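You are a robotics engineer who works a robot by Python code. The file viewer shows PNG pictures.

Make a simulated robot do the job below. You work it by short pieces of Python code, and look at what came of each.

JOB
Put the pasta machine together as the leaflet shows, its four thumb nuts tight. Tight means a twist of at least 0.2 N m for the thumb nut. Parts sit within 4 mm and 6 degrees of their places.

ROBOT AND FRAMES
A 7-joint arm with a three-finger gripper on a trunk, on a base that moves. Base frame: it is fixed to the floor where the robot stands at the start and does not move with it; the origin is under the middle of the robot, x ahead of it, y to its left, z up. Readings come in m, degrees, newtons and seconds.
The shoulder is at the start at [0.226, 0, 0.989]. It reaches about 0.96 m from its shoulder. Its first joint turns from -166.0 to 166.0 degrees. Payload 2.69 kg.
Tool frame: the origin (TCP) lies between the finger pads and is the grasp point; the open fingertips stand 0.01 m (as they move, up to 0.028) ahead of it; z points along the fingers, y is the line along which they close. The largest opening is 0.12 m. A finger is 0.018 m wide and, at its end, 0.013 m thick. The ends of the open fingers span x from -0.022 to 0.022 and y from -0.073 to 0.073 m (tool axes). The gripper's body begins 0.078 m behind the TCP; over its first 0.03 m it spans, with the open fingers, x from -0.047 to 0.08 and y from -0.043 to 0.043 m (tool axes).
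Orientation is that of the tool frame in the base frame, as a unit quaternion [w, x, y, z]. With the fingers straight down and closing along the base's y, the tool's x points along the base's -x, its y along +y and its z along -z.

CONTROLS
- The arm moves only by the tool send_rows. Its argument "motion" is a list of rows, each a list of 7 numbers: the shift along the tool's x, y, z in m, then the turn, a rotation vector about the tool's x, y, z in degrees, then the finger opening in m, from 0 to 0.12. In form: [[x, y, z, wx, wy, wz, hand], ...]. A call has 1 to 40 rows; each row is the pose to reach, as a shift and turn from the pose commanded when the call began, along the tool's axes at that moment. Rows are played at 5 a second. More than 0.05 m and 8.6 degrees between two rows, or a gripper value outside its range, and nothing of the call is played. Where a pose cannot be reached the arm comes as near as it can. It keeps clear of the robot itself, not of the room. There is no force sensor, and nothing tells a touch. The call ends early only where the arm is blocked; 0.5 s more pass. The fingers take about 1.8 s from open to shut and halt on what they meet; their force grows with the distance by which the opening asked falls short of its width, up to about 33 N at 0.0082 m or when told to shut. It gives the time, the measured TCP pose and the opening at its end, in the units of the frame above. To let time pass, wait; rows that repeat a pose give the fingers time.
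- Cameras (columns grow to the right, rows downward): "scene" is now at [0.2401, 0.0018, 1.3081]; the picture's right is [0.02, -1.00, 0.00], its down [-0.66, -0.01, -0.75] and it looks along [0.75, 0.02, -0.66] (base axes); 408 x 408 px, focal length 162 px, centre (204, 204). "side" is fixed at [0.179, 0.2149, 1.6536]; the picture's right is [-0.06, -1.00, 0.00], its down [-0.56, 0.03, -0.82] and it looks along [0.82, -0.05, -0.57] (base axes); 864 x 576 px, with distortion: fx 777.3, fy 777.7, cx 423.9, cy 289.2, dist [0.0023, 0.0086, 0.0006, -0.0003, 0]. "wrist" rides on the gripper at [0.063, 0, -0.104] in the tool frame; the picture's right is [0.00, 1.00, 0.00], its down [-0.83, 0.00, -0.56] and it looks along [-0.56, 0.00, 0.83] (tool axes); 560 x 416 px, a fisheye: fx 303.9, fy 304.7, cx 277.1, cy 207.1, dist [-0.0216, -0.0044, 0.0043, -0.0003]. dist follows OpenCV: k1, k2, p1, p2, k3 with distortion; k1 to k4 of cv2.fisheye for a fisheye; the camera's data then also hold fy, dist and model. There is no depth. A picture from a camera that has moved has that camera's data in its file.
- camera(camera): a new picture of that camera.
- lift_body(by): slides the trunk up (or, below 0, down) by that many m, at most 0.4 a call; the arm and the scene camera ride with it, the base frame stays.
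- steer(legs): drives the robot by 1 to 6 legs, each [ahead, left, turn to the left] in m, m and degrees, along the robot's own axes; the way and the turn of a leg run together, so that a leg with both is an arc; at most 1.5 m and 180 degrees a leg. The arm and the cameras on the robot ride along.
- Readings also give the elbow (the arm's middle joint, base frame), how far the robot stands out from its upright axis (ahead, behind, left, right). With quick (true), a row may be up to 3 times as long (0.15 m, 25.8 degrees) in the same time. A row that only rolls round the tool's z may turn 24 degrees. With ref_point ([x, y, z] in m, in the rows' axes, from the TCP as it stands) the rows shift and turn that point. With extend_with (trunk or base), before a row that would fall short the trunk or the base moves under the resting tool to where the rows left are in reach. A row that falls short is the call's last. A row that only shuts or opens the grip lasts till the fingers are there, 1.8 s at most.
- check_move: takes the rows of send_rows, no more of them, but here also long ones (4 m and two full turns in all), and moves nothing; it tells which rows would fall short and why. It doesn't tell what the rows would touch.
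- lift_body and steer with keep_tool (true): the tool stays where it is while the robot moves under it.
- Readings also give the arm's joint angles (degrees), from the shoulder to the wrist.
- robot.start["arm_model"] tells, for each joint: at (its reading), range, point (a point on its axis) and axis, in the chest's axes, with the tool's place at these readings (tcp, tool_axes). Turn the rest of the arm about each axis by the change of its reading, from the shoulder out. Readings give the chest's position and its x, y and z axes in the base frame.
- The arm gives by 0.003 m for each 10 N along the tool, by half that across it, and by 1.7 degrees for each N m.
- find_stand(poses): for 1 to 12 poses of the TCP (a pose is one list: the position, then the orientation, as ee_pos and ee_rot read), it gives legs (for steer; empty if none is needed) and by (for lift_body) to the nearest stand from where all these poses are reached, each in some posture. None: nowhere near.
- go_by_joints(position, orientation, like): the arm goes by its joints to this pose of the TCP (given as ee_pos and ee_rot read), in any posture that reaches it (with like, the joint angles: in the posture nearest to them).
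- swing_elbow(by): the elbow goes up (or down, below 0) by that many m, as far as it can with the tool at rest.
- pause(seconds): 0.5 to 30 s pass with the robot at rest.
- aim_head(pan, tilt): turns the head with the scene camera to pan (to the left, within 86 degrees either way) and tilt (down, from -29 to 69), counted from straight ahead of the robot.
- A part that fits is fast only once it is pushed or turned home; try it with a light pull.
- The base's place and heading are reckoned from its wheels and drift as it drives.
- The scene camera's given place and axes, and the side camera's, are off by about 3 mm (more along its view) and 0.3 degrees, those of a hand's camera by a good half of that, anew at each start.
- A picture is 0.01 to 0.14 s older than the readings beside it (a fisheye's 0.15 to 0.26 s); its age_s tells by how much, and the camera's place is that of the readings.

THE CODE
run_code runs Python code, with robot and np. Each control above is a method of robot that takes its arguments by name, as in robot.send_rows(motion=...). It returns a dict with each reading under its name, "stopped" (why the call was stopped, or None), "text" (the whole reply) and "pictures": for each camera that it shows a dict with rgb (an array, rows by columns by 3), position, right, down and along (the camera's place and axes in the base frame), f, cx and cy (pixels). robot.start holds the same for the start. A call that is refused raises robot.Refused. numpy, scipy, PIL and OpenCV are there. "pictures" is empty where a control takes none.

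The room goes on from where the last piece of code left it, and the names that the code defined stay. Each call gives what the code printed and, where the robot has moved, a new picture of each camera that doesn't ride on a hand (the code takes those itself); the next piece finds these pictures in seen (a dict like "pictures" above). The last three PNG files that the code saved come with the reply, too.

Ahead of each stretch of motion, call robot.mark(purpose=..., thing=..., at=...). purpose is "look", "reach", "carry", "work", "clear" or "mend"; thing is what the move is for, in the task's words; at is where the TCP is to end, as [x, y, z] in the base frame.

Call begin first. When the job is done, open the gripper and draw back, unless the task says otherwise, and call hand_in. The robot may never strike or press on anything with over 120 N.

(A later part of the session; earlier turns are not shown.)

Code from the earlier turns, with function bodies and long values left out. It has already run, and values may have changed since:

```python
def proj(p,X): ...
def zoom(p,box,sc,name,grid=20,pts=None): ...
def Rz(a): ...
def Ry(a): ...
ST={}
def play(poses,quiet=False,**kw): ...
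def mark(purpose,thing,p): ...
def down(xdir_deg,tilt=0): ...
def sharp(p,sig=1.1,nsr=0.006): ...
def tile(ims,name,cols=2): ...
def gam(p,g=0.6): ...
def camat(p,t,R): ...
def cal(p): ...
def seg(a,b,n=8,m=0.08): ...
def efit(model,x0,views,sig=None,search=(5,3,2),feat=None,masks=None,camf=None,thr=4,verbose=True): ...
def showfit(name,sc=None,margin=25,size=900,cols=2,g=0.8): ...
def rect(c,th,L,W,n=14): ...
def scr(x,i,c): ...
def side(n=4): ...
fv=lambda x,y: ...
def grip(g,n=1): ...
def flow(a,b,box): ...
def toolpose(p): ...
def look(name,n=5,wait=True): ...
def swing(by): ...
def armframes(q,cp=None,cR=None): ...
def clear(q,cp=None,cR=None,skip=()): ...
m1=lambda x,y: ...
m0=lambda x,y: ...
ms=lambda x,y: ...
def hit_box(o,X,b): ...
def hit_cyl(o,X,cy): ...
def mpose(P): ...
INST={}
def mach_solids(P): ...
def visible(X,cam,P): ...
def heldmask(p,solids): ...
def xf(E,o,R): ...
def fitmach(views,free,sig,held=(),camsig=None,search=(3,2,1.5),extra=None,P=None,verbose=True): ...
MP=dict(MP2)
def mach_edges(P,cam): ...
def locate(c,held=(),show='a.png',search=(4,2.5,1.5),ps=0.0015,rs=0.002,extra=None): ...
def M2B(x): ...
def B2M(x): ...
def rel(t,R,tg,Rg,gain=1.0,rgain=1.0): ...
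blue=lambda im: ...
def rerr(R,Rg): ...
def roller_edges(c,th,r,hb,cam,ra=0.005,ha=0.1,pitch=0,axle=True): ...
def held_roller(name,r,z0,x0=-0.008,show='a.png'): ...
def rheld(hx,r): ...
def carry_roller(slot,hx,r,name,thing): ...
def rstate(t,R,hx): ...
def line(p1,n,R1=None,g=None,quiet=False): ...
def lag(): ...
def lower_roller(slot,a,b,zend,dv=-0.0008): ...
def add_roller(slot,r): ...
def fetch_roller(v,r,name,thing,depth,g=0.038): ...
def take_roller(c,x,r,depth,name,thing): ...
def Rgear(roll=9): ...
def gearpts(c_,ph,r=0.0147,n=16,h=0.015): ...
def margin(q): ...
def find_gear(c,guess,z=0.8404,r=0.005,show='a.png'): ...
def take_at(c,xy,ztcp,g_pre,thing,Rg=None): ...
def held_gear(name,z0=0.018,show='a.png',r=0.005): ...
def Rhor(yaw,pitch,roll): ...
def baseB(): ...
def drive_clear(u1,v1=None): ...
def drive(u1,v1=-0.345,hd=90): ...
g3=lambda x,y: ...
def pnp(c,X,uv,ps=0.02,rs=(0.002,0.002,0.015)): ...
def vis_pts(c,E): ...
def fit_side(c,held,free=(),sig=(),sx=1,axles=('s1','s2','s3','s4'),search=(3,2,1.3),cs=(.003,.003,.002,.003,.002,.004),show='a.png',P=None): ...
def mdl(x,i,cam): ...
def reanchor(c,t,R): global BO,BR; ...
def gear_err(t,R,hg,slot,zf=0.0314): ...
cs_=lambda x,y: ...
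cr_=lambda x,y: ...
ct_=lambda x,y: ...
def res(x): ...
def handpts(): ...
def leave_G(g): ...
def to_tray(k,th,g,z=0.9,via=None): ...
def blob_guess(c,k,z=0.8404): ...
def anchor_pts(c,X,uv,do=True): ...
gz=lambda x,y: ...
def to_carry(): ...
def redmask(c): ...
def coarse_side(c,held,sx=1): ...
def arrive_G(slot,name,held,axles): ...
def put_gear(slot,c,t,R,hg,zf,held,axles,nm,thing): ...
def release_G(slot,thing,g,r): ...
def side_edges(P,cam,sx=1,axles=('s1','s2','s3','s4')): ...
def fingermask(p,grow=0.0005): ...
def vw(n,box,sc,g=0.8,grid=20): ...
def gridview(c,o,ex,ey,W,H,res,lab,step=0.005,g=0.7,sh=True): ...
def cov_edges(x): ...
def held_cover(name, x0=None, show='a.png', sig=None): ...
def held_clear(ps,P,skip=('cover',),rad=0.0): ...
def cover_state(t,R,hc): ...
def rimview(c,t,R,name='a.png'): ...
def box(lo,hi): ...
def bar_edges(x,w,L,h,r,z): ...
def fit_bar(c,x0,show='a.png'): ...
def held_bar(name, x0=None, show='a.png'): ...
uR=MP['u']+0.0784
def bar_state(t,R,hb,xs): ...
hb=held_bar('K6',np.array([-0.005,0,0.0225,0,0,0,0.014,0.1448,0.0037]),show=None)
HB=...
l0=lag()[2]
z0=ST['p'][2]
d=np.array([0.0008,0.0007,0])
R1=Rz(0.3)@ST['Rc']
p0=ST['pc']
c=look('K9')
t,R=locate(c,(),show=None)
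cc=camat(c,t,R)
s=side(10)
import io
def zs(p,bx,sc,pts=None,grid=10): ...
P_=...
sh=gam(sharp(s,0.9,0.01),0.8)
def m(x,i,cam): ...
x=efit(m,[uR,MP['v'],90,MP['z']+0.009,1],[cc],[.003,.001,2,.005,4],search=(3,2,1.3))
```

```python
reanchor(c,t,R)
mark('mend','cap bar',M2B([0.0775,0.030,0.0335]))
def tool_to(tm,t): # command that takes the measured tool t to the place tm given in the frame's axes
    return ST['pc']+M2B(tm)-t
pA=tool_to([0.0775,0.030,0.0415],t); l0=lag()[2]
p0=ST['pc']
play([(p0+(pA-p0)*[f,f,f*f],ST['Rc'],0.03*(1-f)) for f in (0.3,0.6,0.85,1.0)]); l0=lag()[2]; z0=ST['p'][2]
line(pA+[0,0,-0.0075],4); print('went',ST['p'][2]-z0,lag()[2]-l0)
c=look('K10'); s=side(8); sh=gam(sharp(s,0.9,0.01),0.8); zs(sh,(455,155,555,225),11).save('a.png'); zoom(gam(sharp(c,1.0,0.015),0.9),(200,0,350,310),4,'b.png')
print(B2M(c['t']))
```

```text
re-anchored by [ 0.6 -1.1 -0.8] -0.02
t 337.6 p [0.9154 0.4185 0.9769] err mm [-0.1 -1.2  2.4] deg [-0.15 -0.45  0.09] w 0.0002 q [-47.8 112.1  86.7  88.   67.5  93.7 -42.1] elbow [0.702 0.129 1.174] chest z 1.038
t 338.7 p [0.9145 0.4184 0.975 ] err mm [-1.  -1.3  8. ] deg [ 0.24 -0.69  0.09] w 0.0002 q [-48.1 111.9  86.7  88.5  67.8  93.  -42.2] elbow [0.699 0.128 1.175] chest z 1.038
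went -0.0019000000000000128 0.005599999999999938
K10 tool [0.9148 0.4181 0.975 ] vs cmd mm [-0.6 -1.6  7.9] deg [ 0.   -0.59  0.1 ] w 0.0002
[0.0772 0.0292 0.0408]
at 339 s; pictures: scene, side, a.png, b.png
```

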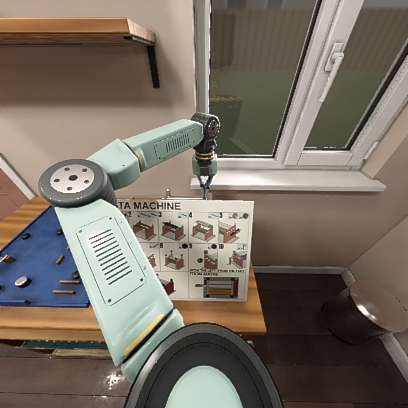

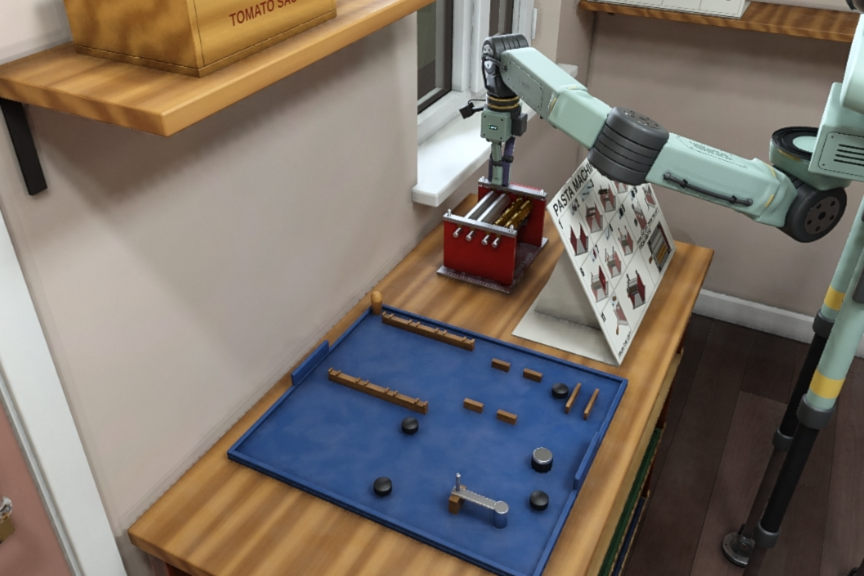

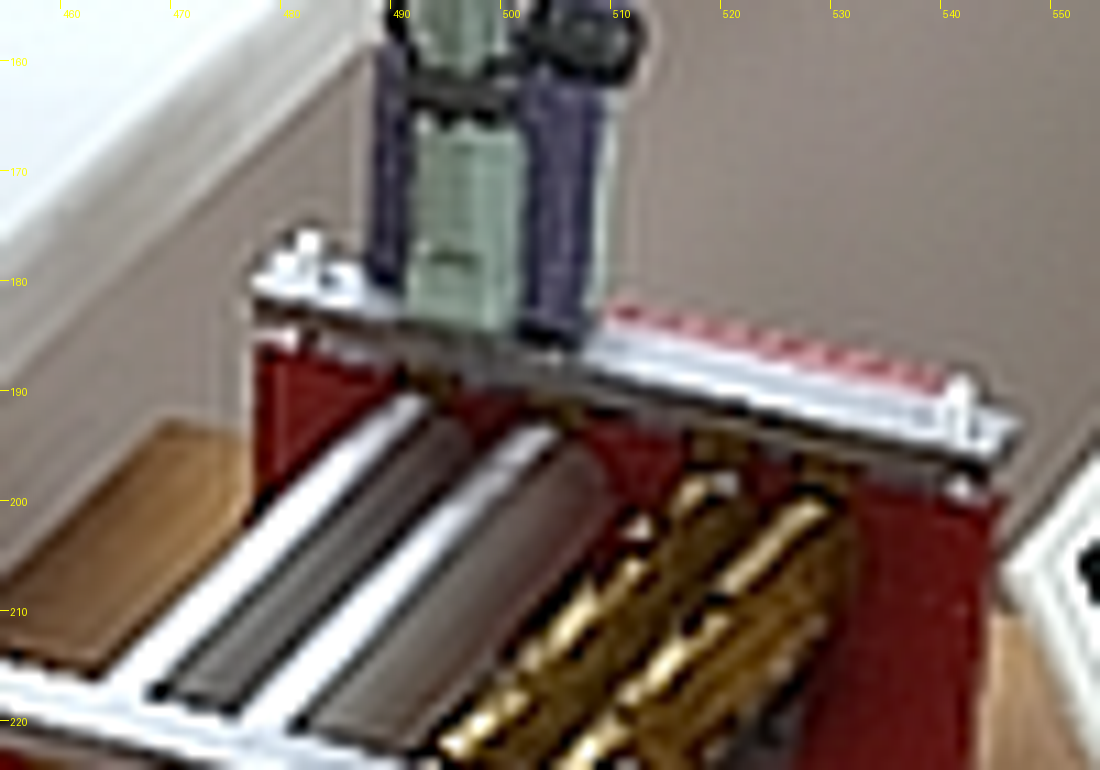

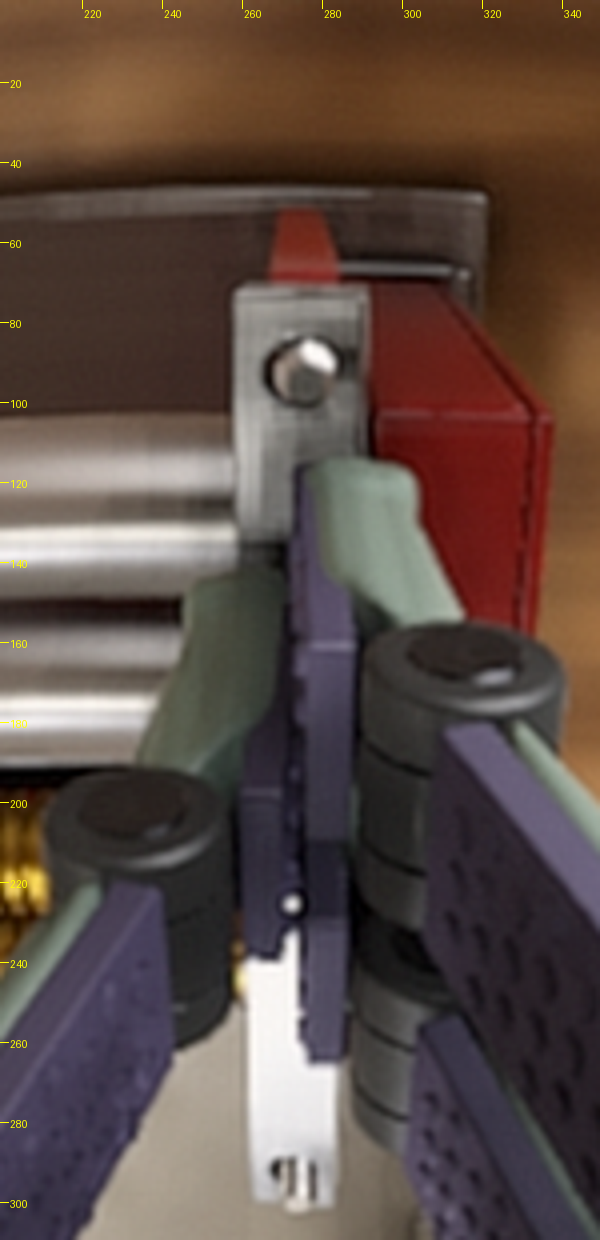

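```python
def located(n,held=()):
    c_=cal(n); t_,R_=locate(c_,held,show=None); return camat(c_,t_,R_)
sv=dict(INST); INST.pop('barR'); INST.pop('barL')
HB=[('box',[-0.078,-0.0072,0.019],[0.068,0.0072,0.028])]
c4=located('K4',HB); c3=located('K3',HB); c7=located('K7',HB); c13=located('C13'); INST.clear(); c22=located('M22'); INST.update(sv)
i1=gridview(c4,M2B([-0.112,0.08,-0.0156]),[1,0,0],[0,-1,0],0.06,0.09,0.00012,((-0.112,1),(0.08,-1)),g=0.9)
i2=gridview(c3,M2B([0.05,0.08,-0.003]),[1,0,0],[0,-1,0],0.06,0.09,0.00012,((0.05,1),(0.08,-1)),g=0.8)
i3=gridview(c22,M2B([0.05,0.08,-0.003]),[1,0,0],[0,-1,0],0.06,0.09,0.00012,((0.05,1),(0.08,-1)),g=0.8)
i4=gridview(c13,M2B([0.05,0.08,-0.003]),[1,0,0],[0,-1,0],0.06,0.09,0.00012,((0.05,1),(0.08,-1)),g=0.8)
tile([i1,i2,i3,i4],'a.png',4)
for c_ in (c4,c3,c22,c13): print(B2M(c_['position']))
tile([vw('L2',(425,90,535,175),9,0.6,10),vw('C3',(215,225,395,300),6,0.5,10)],'b.png',1)
```

```text
locate: n 84 corr mm [-0.7  0.  -1.2] deg [-0.16  0.06 -0.04] tool in frame [-0.0787  0.0045  0.0268]
locate: n 82 corr mm [ 0.9 -0.2 -1.2] deg [-0.21  0.05  0.08] tool in frame [-0.0789  0.0036  0.0574]
locate: n 69 corr mm [-1.7 -0.2  1. ] deg [ 0.01  0.09 -0.1 ] tool in frame [0.0776 0.004  0.0628]
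locate: n 157 corr mm [ 0.6 -0.1 -0.2] deg [-0.05  0.03 -0.04] tool in frame [ 0.0865 -0.0026  0.0776]
locate: n 106 corr mm [-0.8  0.9 -0.3] deg [-0.15  0.03 -0.01] tool in frame [0.0063 0.0139 0.066 ]
[-0.0776  0.0654  0.1295]
[-0.0778  0.0647  0.1599]
[0.0668 0.0129 0.1689]
[ 0.1468 -0.0037  0.1807]
at 339 s; pictures: a.png, b.png
```

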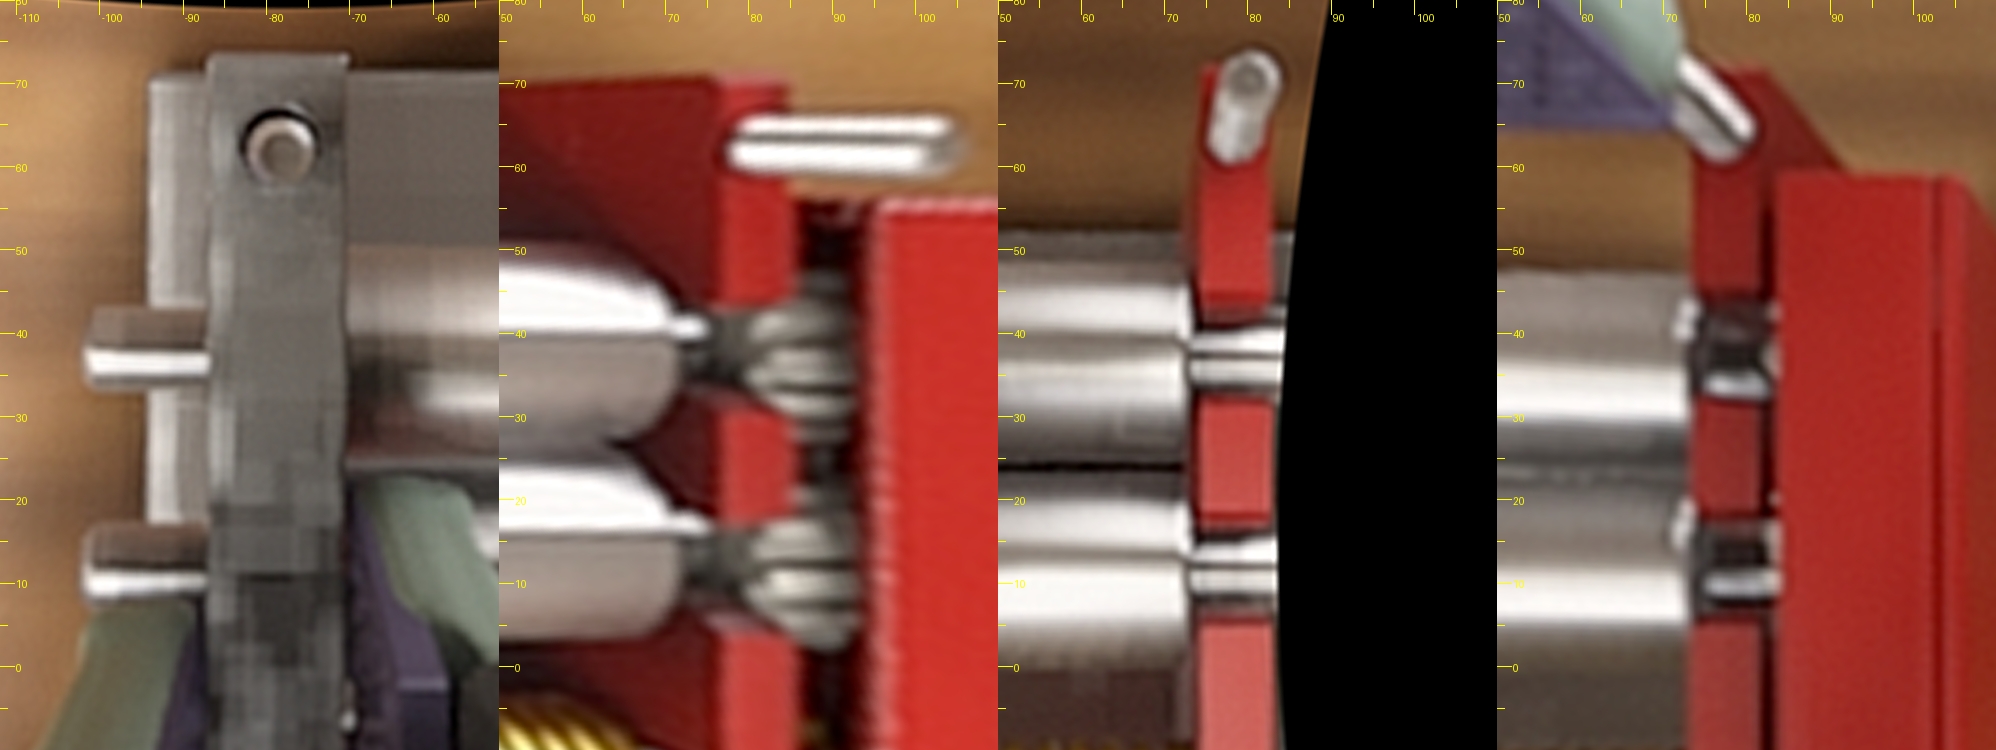

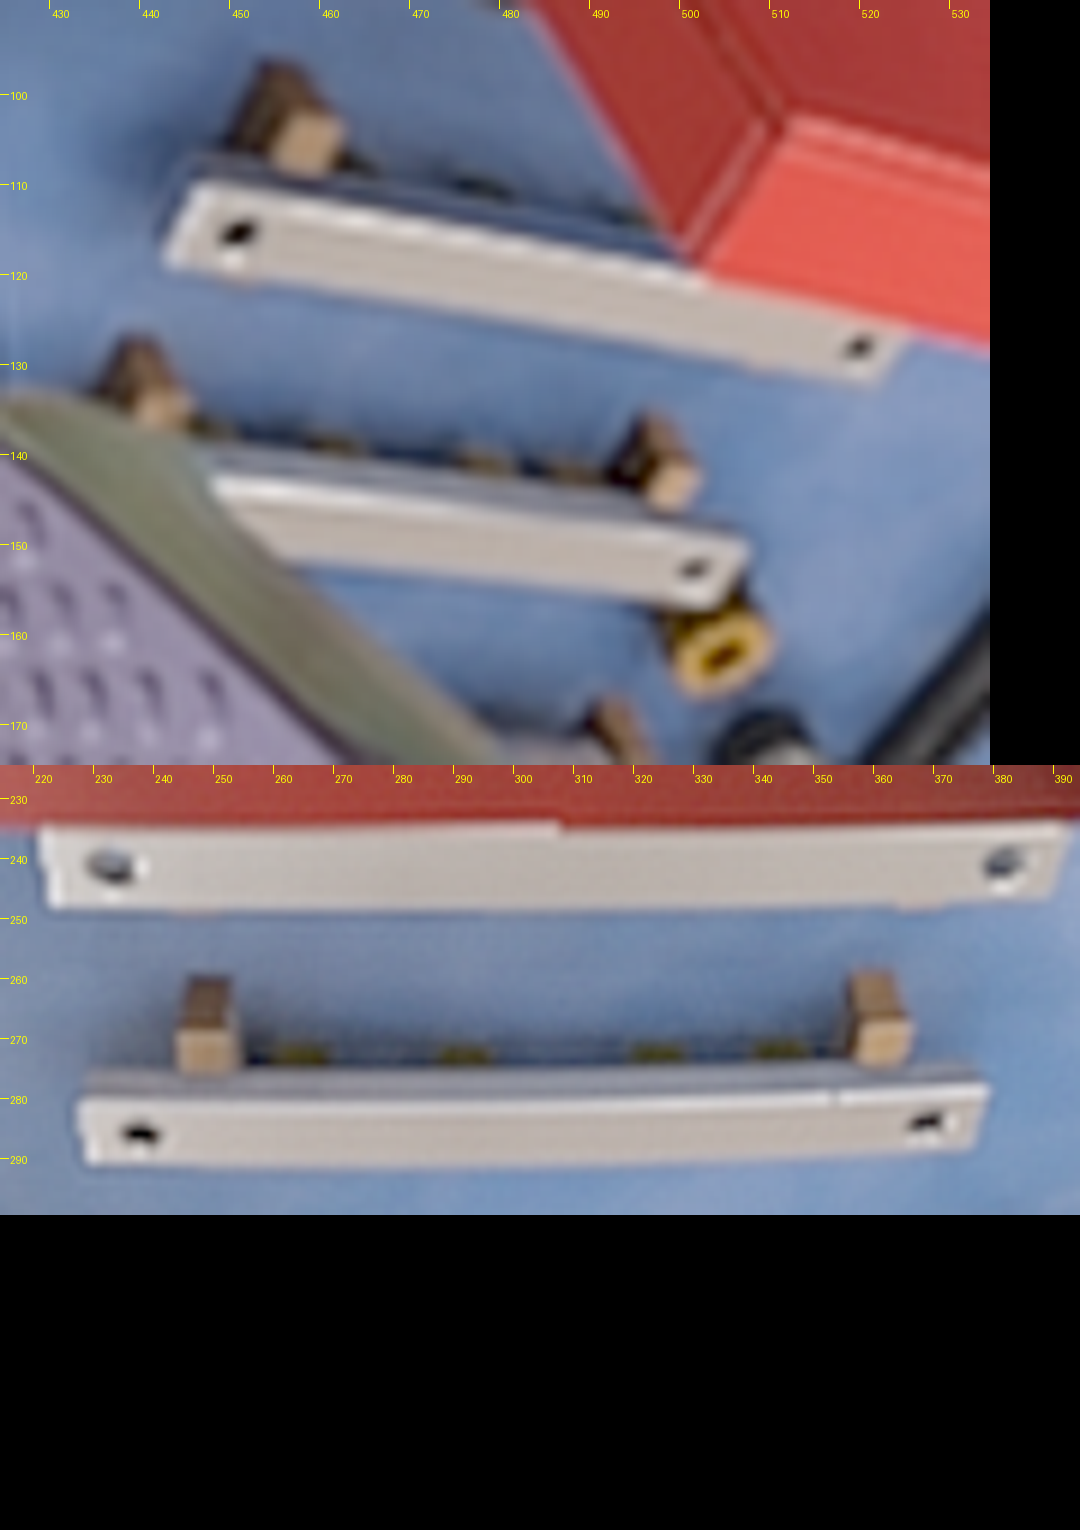

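```python
c10=cal('K10'); c9=cal('K9'); c8=cal('K8')
def hv(cx,y,z,g=0.9): 
    p_=cx['t'].copy(); return gridview(cx,M2B([0.066,y+0.012,z]),[1,0,0],[0,-1,0],0.026,0.026,0.00005,((0.066,1),(y+0.012,-1)),step=0.001,g=g)
tile([hv(c8,0.0635,0.0125),hv(c9,0.0635,0.015),hv(c10,0.0635,0.0128),hv(c8,-0.0635,0.0125),hv(c9,-0.0635,0.0085),hv(c10,-0.0635,0.0128)],'a.png',3)
for c_ in (c8,c9,c10): print(B2M(c_['position']))
tile([vw(n,(215,130,320,310),5,0.8,10) for n in ('G13b','G18b','B2eb')],'b.png',3)
```

```text
[0.0779 0.0644 0.1403]
[0.0787 0.0665 0.1576]
[0.0768 0.0895 0.1439]
at 339 s; pictures: a.png, b.png
```

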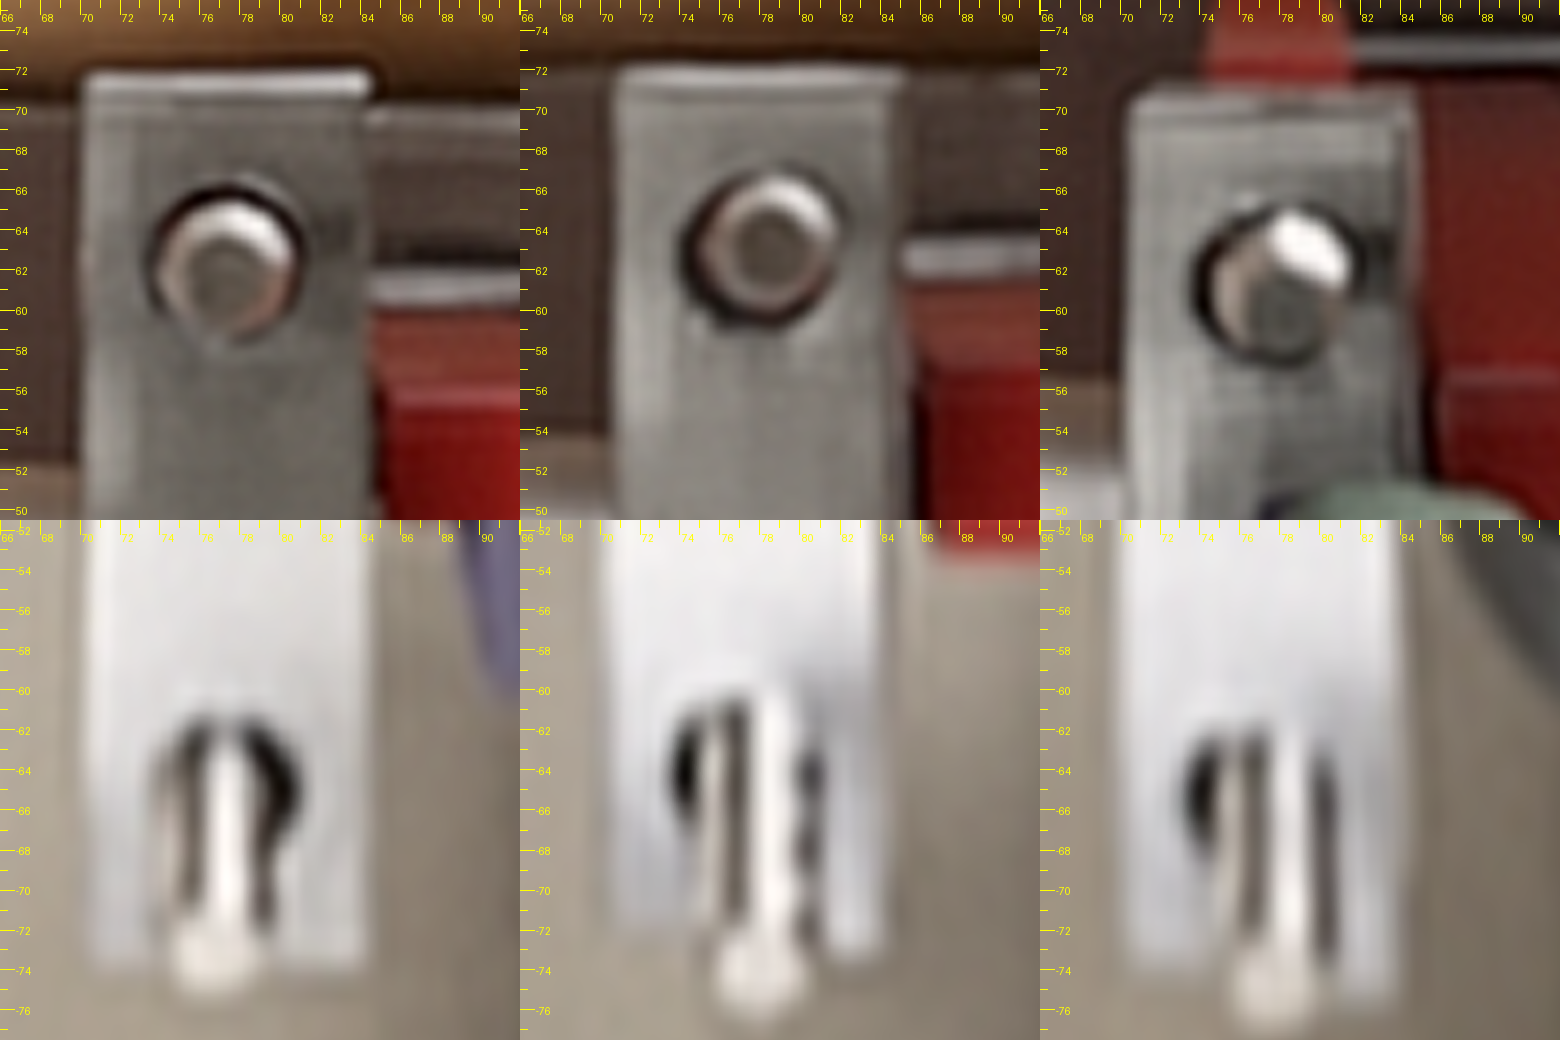

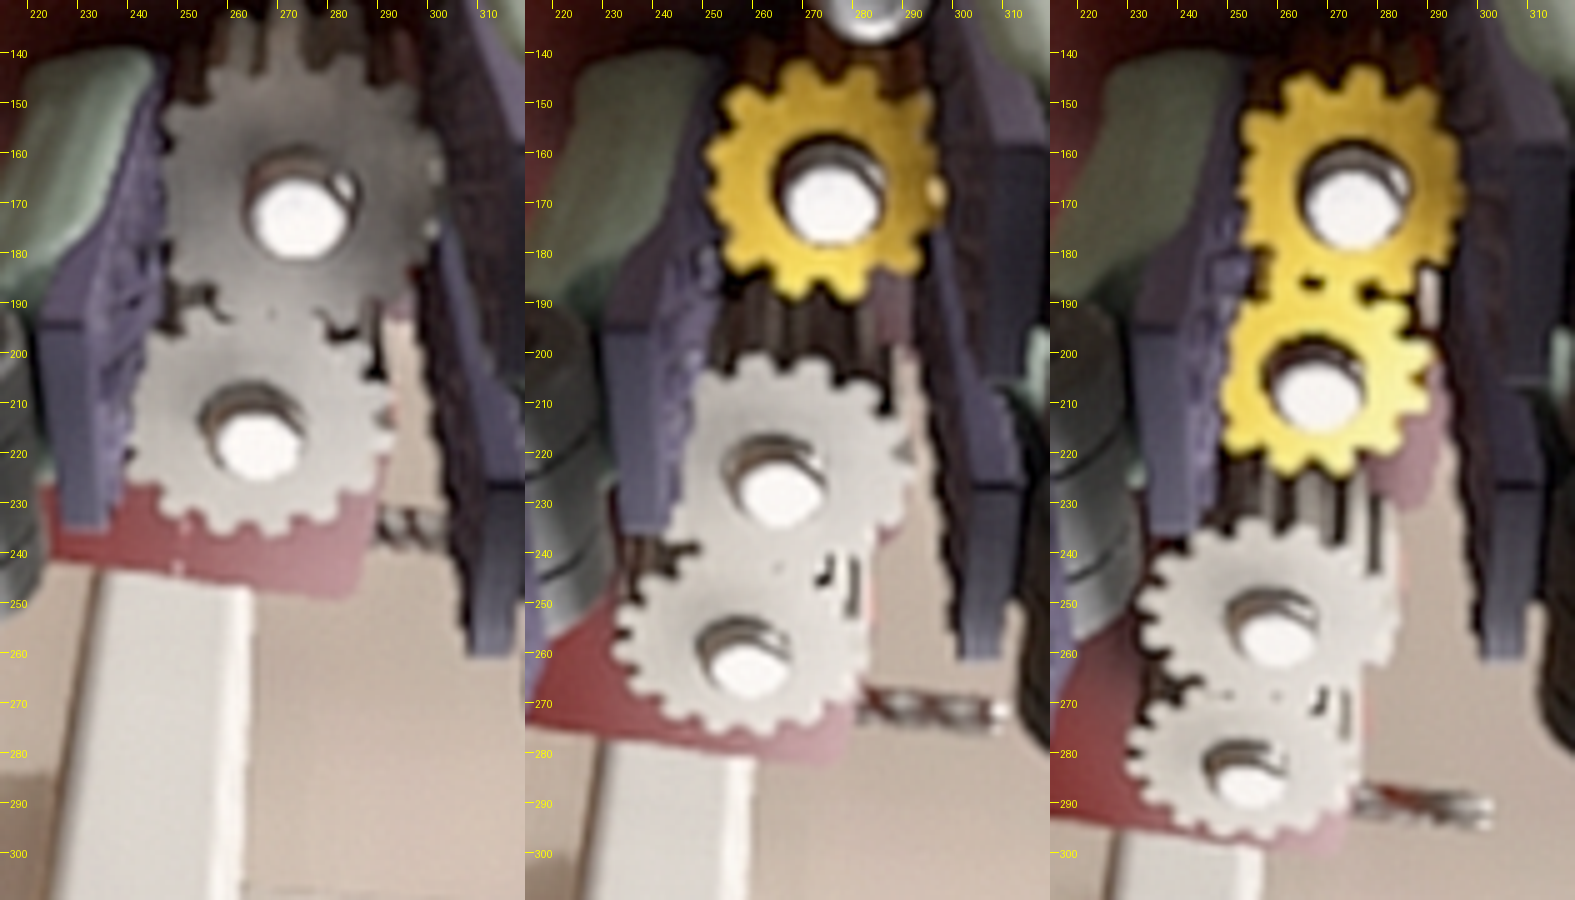

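```python
mark('mend','cap bar',M2B([0.0769,0.025,0.0368]))
p0=ST['pc']; zc=ST['p'][2]-0.001-MP['z']   # true height of the tool now
pU=p0+[0,-0.002,0.0056+0.0052]
play([(p0+[0,0,0.006],ST['Rc'],0.0),(pU,ST['Rc'],0.006),(pU+[0,-0.001,0],ST['Rc'],0.024),(pU+[0,-0.002,0],ST['Rc'],0.024)])
if ST['w']>0.022:
    line(ST['pc']+[0,0,0.0368-(ST['p'][2]-0.001-MP['z'])],3)
c=look('K11'); print(B2M(c['t']))
tile([hv(c,0.0635,0.015),hv(c,-0.0635,0.0085),vw('K11',(200,0,350,310),3,0.9)],'a.png',3); print(B2M(c['position']))
```

```text
t 340.3 p [0.9155 0.4145 0.979 ] err mm [ 0.1 -1.2  1.2] deg [ 0.25 -0.03  0.09] w 0.024 q [-48.4 112.6  86.4  89.3  67.6  93.5 -42.7] elbow [0.697 0.127 1.177] chest z 1.037
t 341.3 p [0.9141 0.4147 0.9722] err mm [-1.4 -1.   1.5] deg [0.16 0.04 0.09] w 0.024 q [-48.6 112.2  86.8  89.7  68.   93.  -42.8] elbow [0.697 0.128 1.176] chest z 1.037
K11 tool [0.9139 0.4143 0.9725] vs cmd mm [-1.6 -1.4  1.8] deg [ 0.1   0.16 -0.01] w 0.024
[0.0762 0.0254 0.0384]
[0.0773 0.0855 0.1415]
at 342 s; pictures: scene, side, a.png
```

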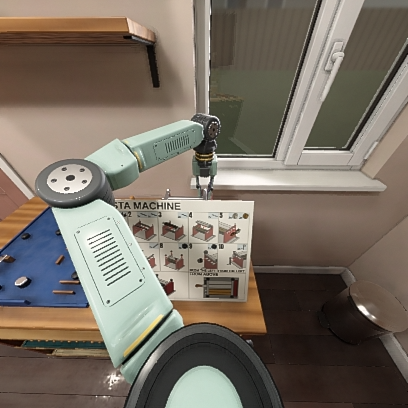

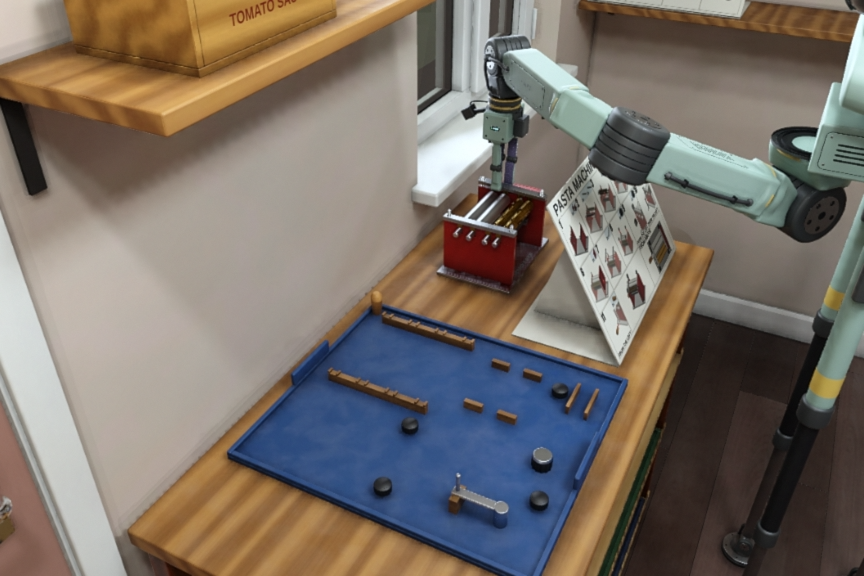

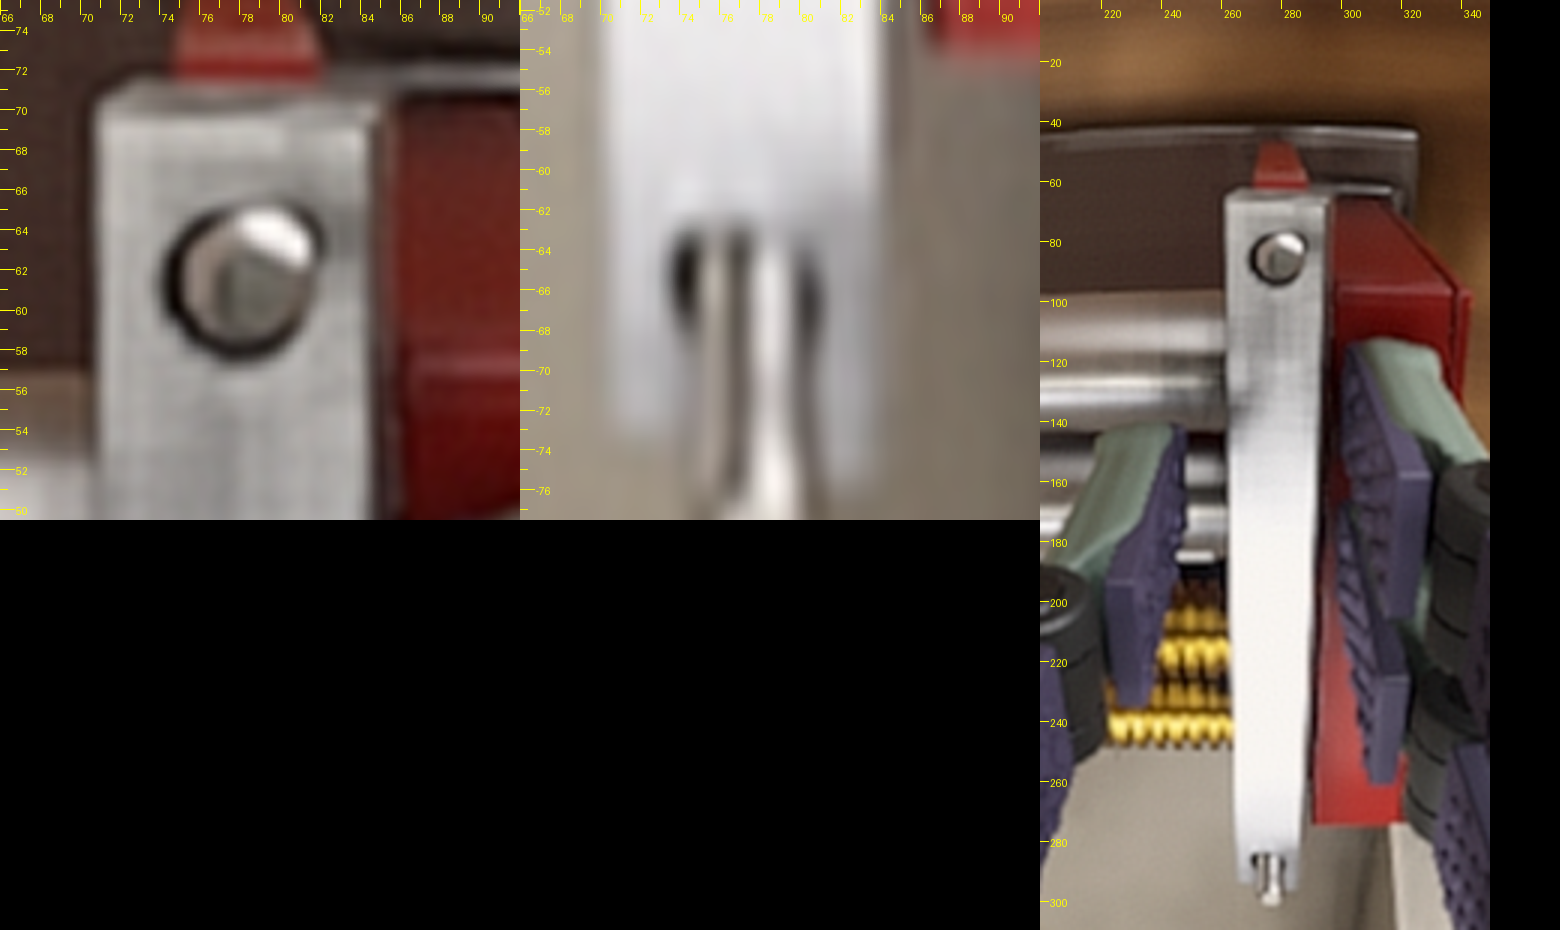

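```python
p0=ST['pc']
line(p0+[0.0005,0,-0.0015],1,quiet=True); grip(0.0)
c=look('K12'); print(B2M(c['t']))
s=side(8); sh=gam(sharp(s,0.9,0.01),0.8)
tile([hv(c,0.0635,0.014),hv(c,-0.0635,0.0095),vw('K12',(200,0,350,310),3,0.9),zs(sh,(465,160,555,215),7)],'a.png',2)
```

```text
t 343.3 p [0.9154 0.4137 0.9701] err mm [-0.5 -2.   0.9] deg [ 0.25 -0.03  0.09] w 0.0142 q [-48.5 112.   86.9  90.   68.1  92.7 -42.9] elbow [0.695 0.126 1.172] chest z 1.037
K12 tool [0.9156 0.4138 0.9696] vs cmd mm [-0.3 -1.9  0.4] deg [ 0.05  0.05 -0.07] w 0.0142
[0.078  0.0249 0.0355]
at 344 s; pictures: scene, side, a.png
```

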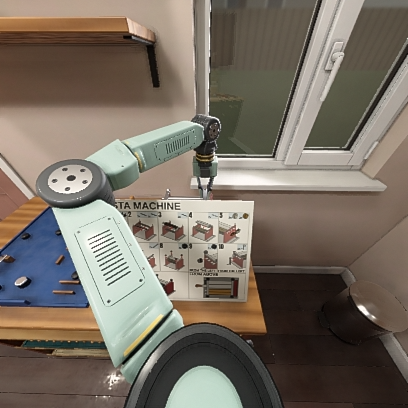

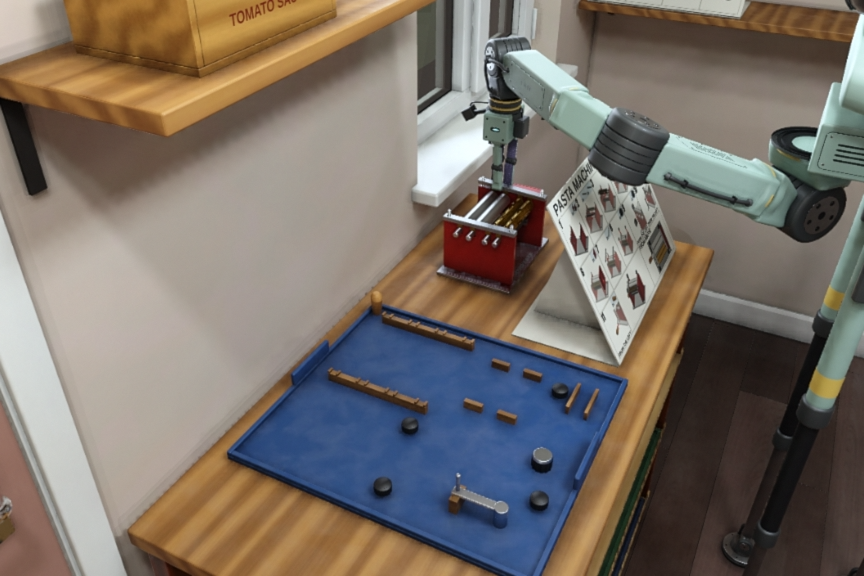

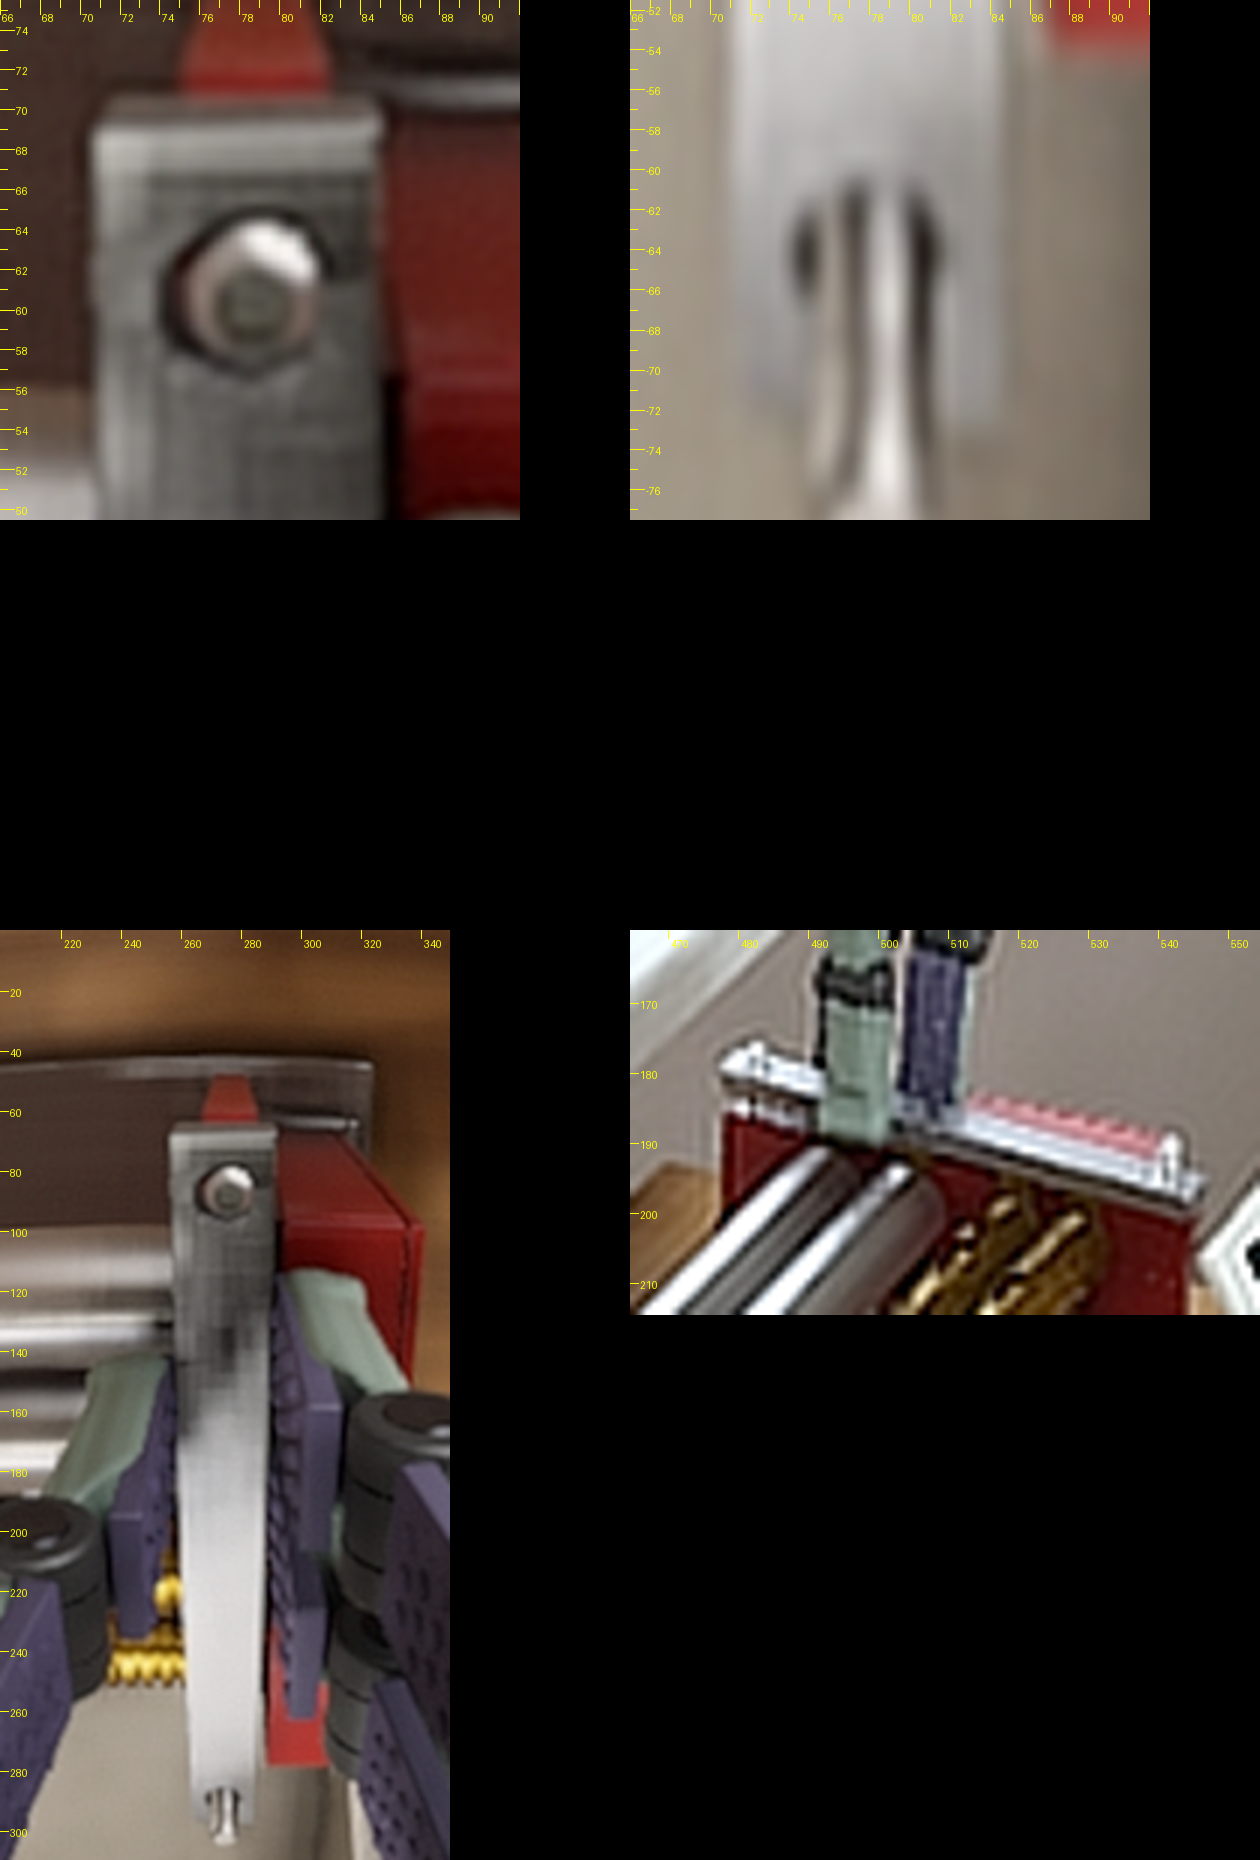

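```python
p0=ST['pc']; piv=p0+[0,0,-0.022]; A=Ry(2.0); p1=piv+A@(p0-piv)+[-0.0006,0,0.0025]; R1=A@ST['Rc']
play([(p0+[0,0,0.002],ST['Rc'],0),(p1,R1,0)])
c=look('K13',n=8); print(B2M(c['t']))
s=side(8); sh=gam(sharp(s,0.9,0.01),0.8)
tile([hv(c,0.0635,0.0155),hv(c,-0.0635,0.011),zs(sh,(465,160,555,215),6)],'a.png',3); print(B2M(c['position']))
```

```text
t 344.6 p [0.9154 0.414  0.9728] err mm [-0.7 -1.7  1.1] deg [ 0.28 -0.28 -0.17] w 0.0142 q [-47.7 112.9  87.4  89.7  68.5  93.6 -43. ] elbow [0.704 0.129 1.18 ] chest z 1.037
K13 tool [0.9159 0.4141 0.9727] vs cmd mm [-0.2 -1.6  1. ] deg [ 0.07 -0.35 -0.27] w 0.0142
[0.0783 0.0252 0.0385]
[0.0823 0.0853 0.1416]
at 345 s; pictures: scene, side, a.png
```

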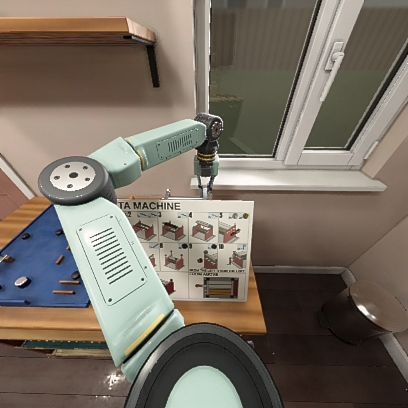

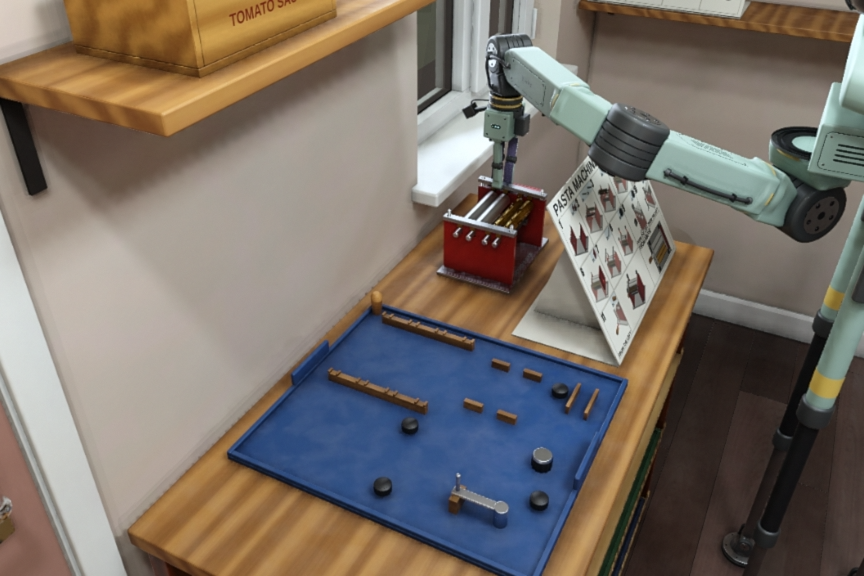

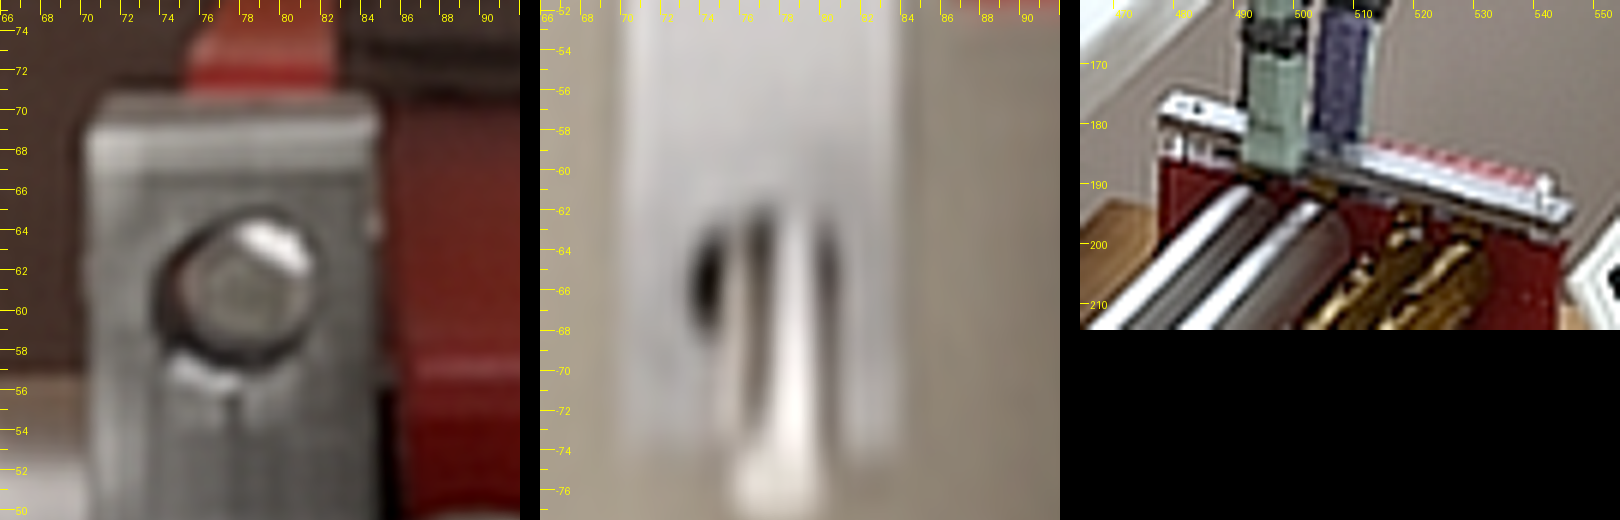

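```python
p0=ST['pc']; line(p0+[0,0,-0.0028],2)
p0=ST['pc']; play([(p0+[0,0,0.0005],ST['Rc'],0.02),(p0+[0,0,0.002],ST['Rc'],0.028),(p0+[0,0,0.012],down(90),0.03)])
c=look('K14',n=8); print(B2M(c['t']))
s=side(8); sh=gam(sharp(s,0.9,0.01),0.8)
tile([hv(c,0.0635,0.008),hv(c,-0.0635,0.008),zs(sh,(465,160,555,215),6)],'a.png',3); print(B2M(c['position']))
```

```text
t 345.8 p [0.9158 0.4143 0.9709] err mm [-0.3 -1.4  2. ] deg [ 0.31 -0.44 -0.17] w 0.0142 q [-47.9 112.7  87.4  90.   68.7  93.2 -43.2] elbow [0.697 0.132 1.178] chest z 1.037
t 347.1 p [0.9147 0.4134 0.9823] err mm [-1.5 -2.3  1.4] deg [-0.06 -0.1  -0.08] w 0.03 q [-48.4 112.8  86.1  88.8  67.1  94.1 -42.2] elbow [0.698 0.126 1.175] chest z 1.037
K14 tool [0.9148 0.4137 0.9828] vs cmd mm [-1.4 -2.   1.9] deg [-0.29 -0.06 -0.19] w 0.03
[0.0771 0.0248 0.0487]
[0.0781 0.0856 0.1515]
at 348 s; pictures: scene, side, a.png
```

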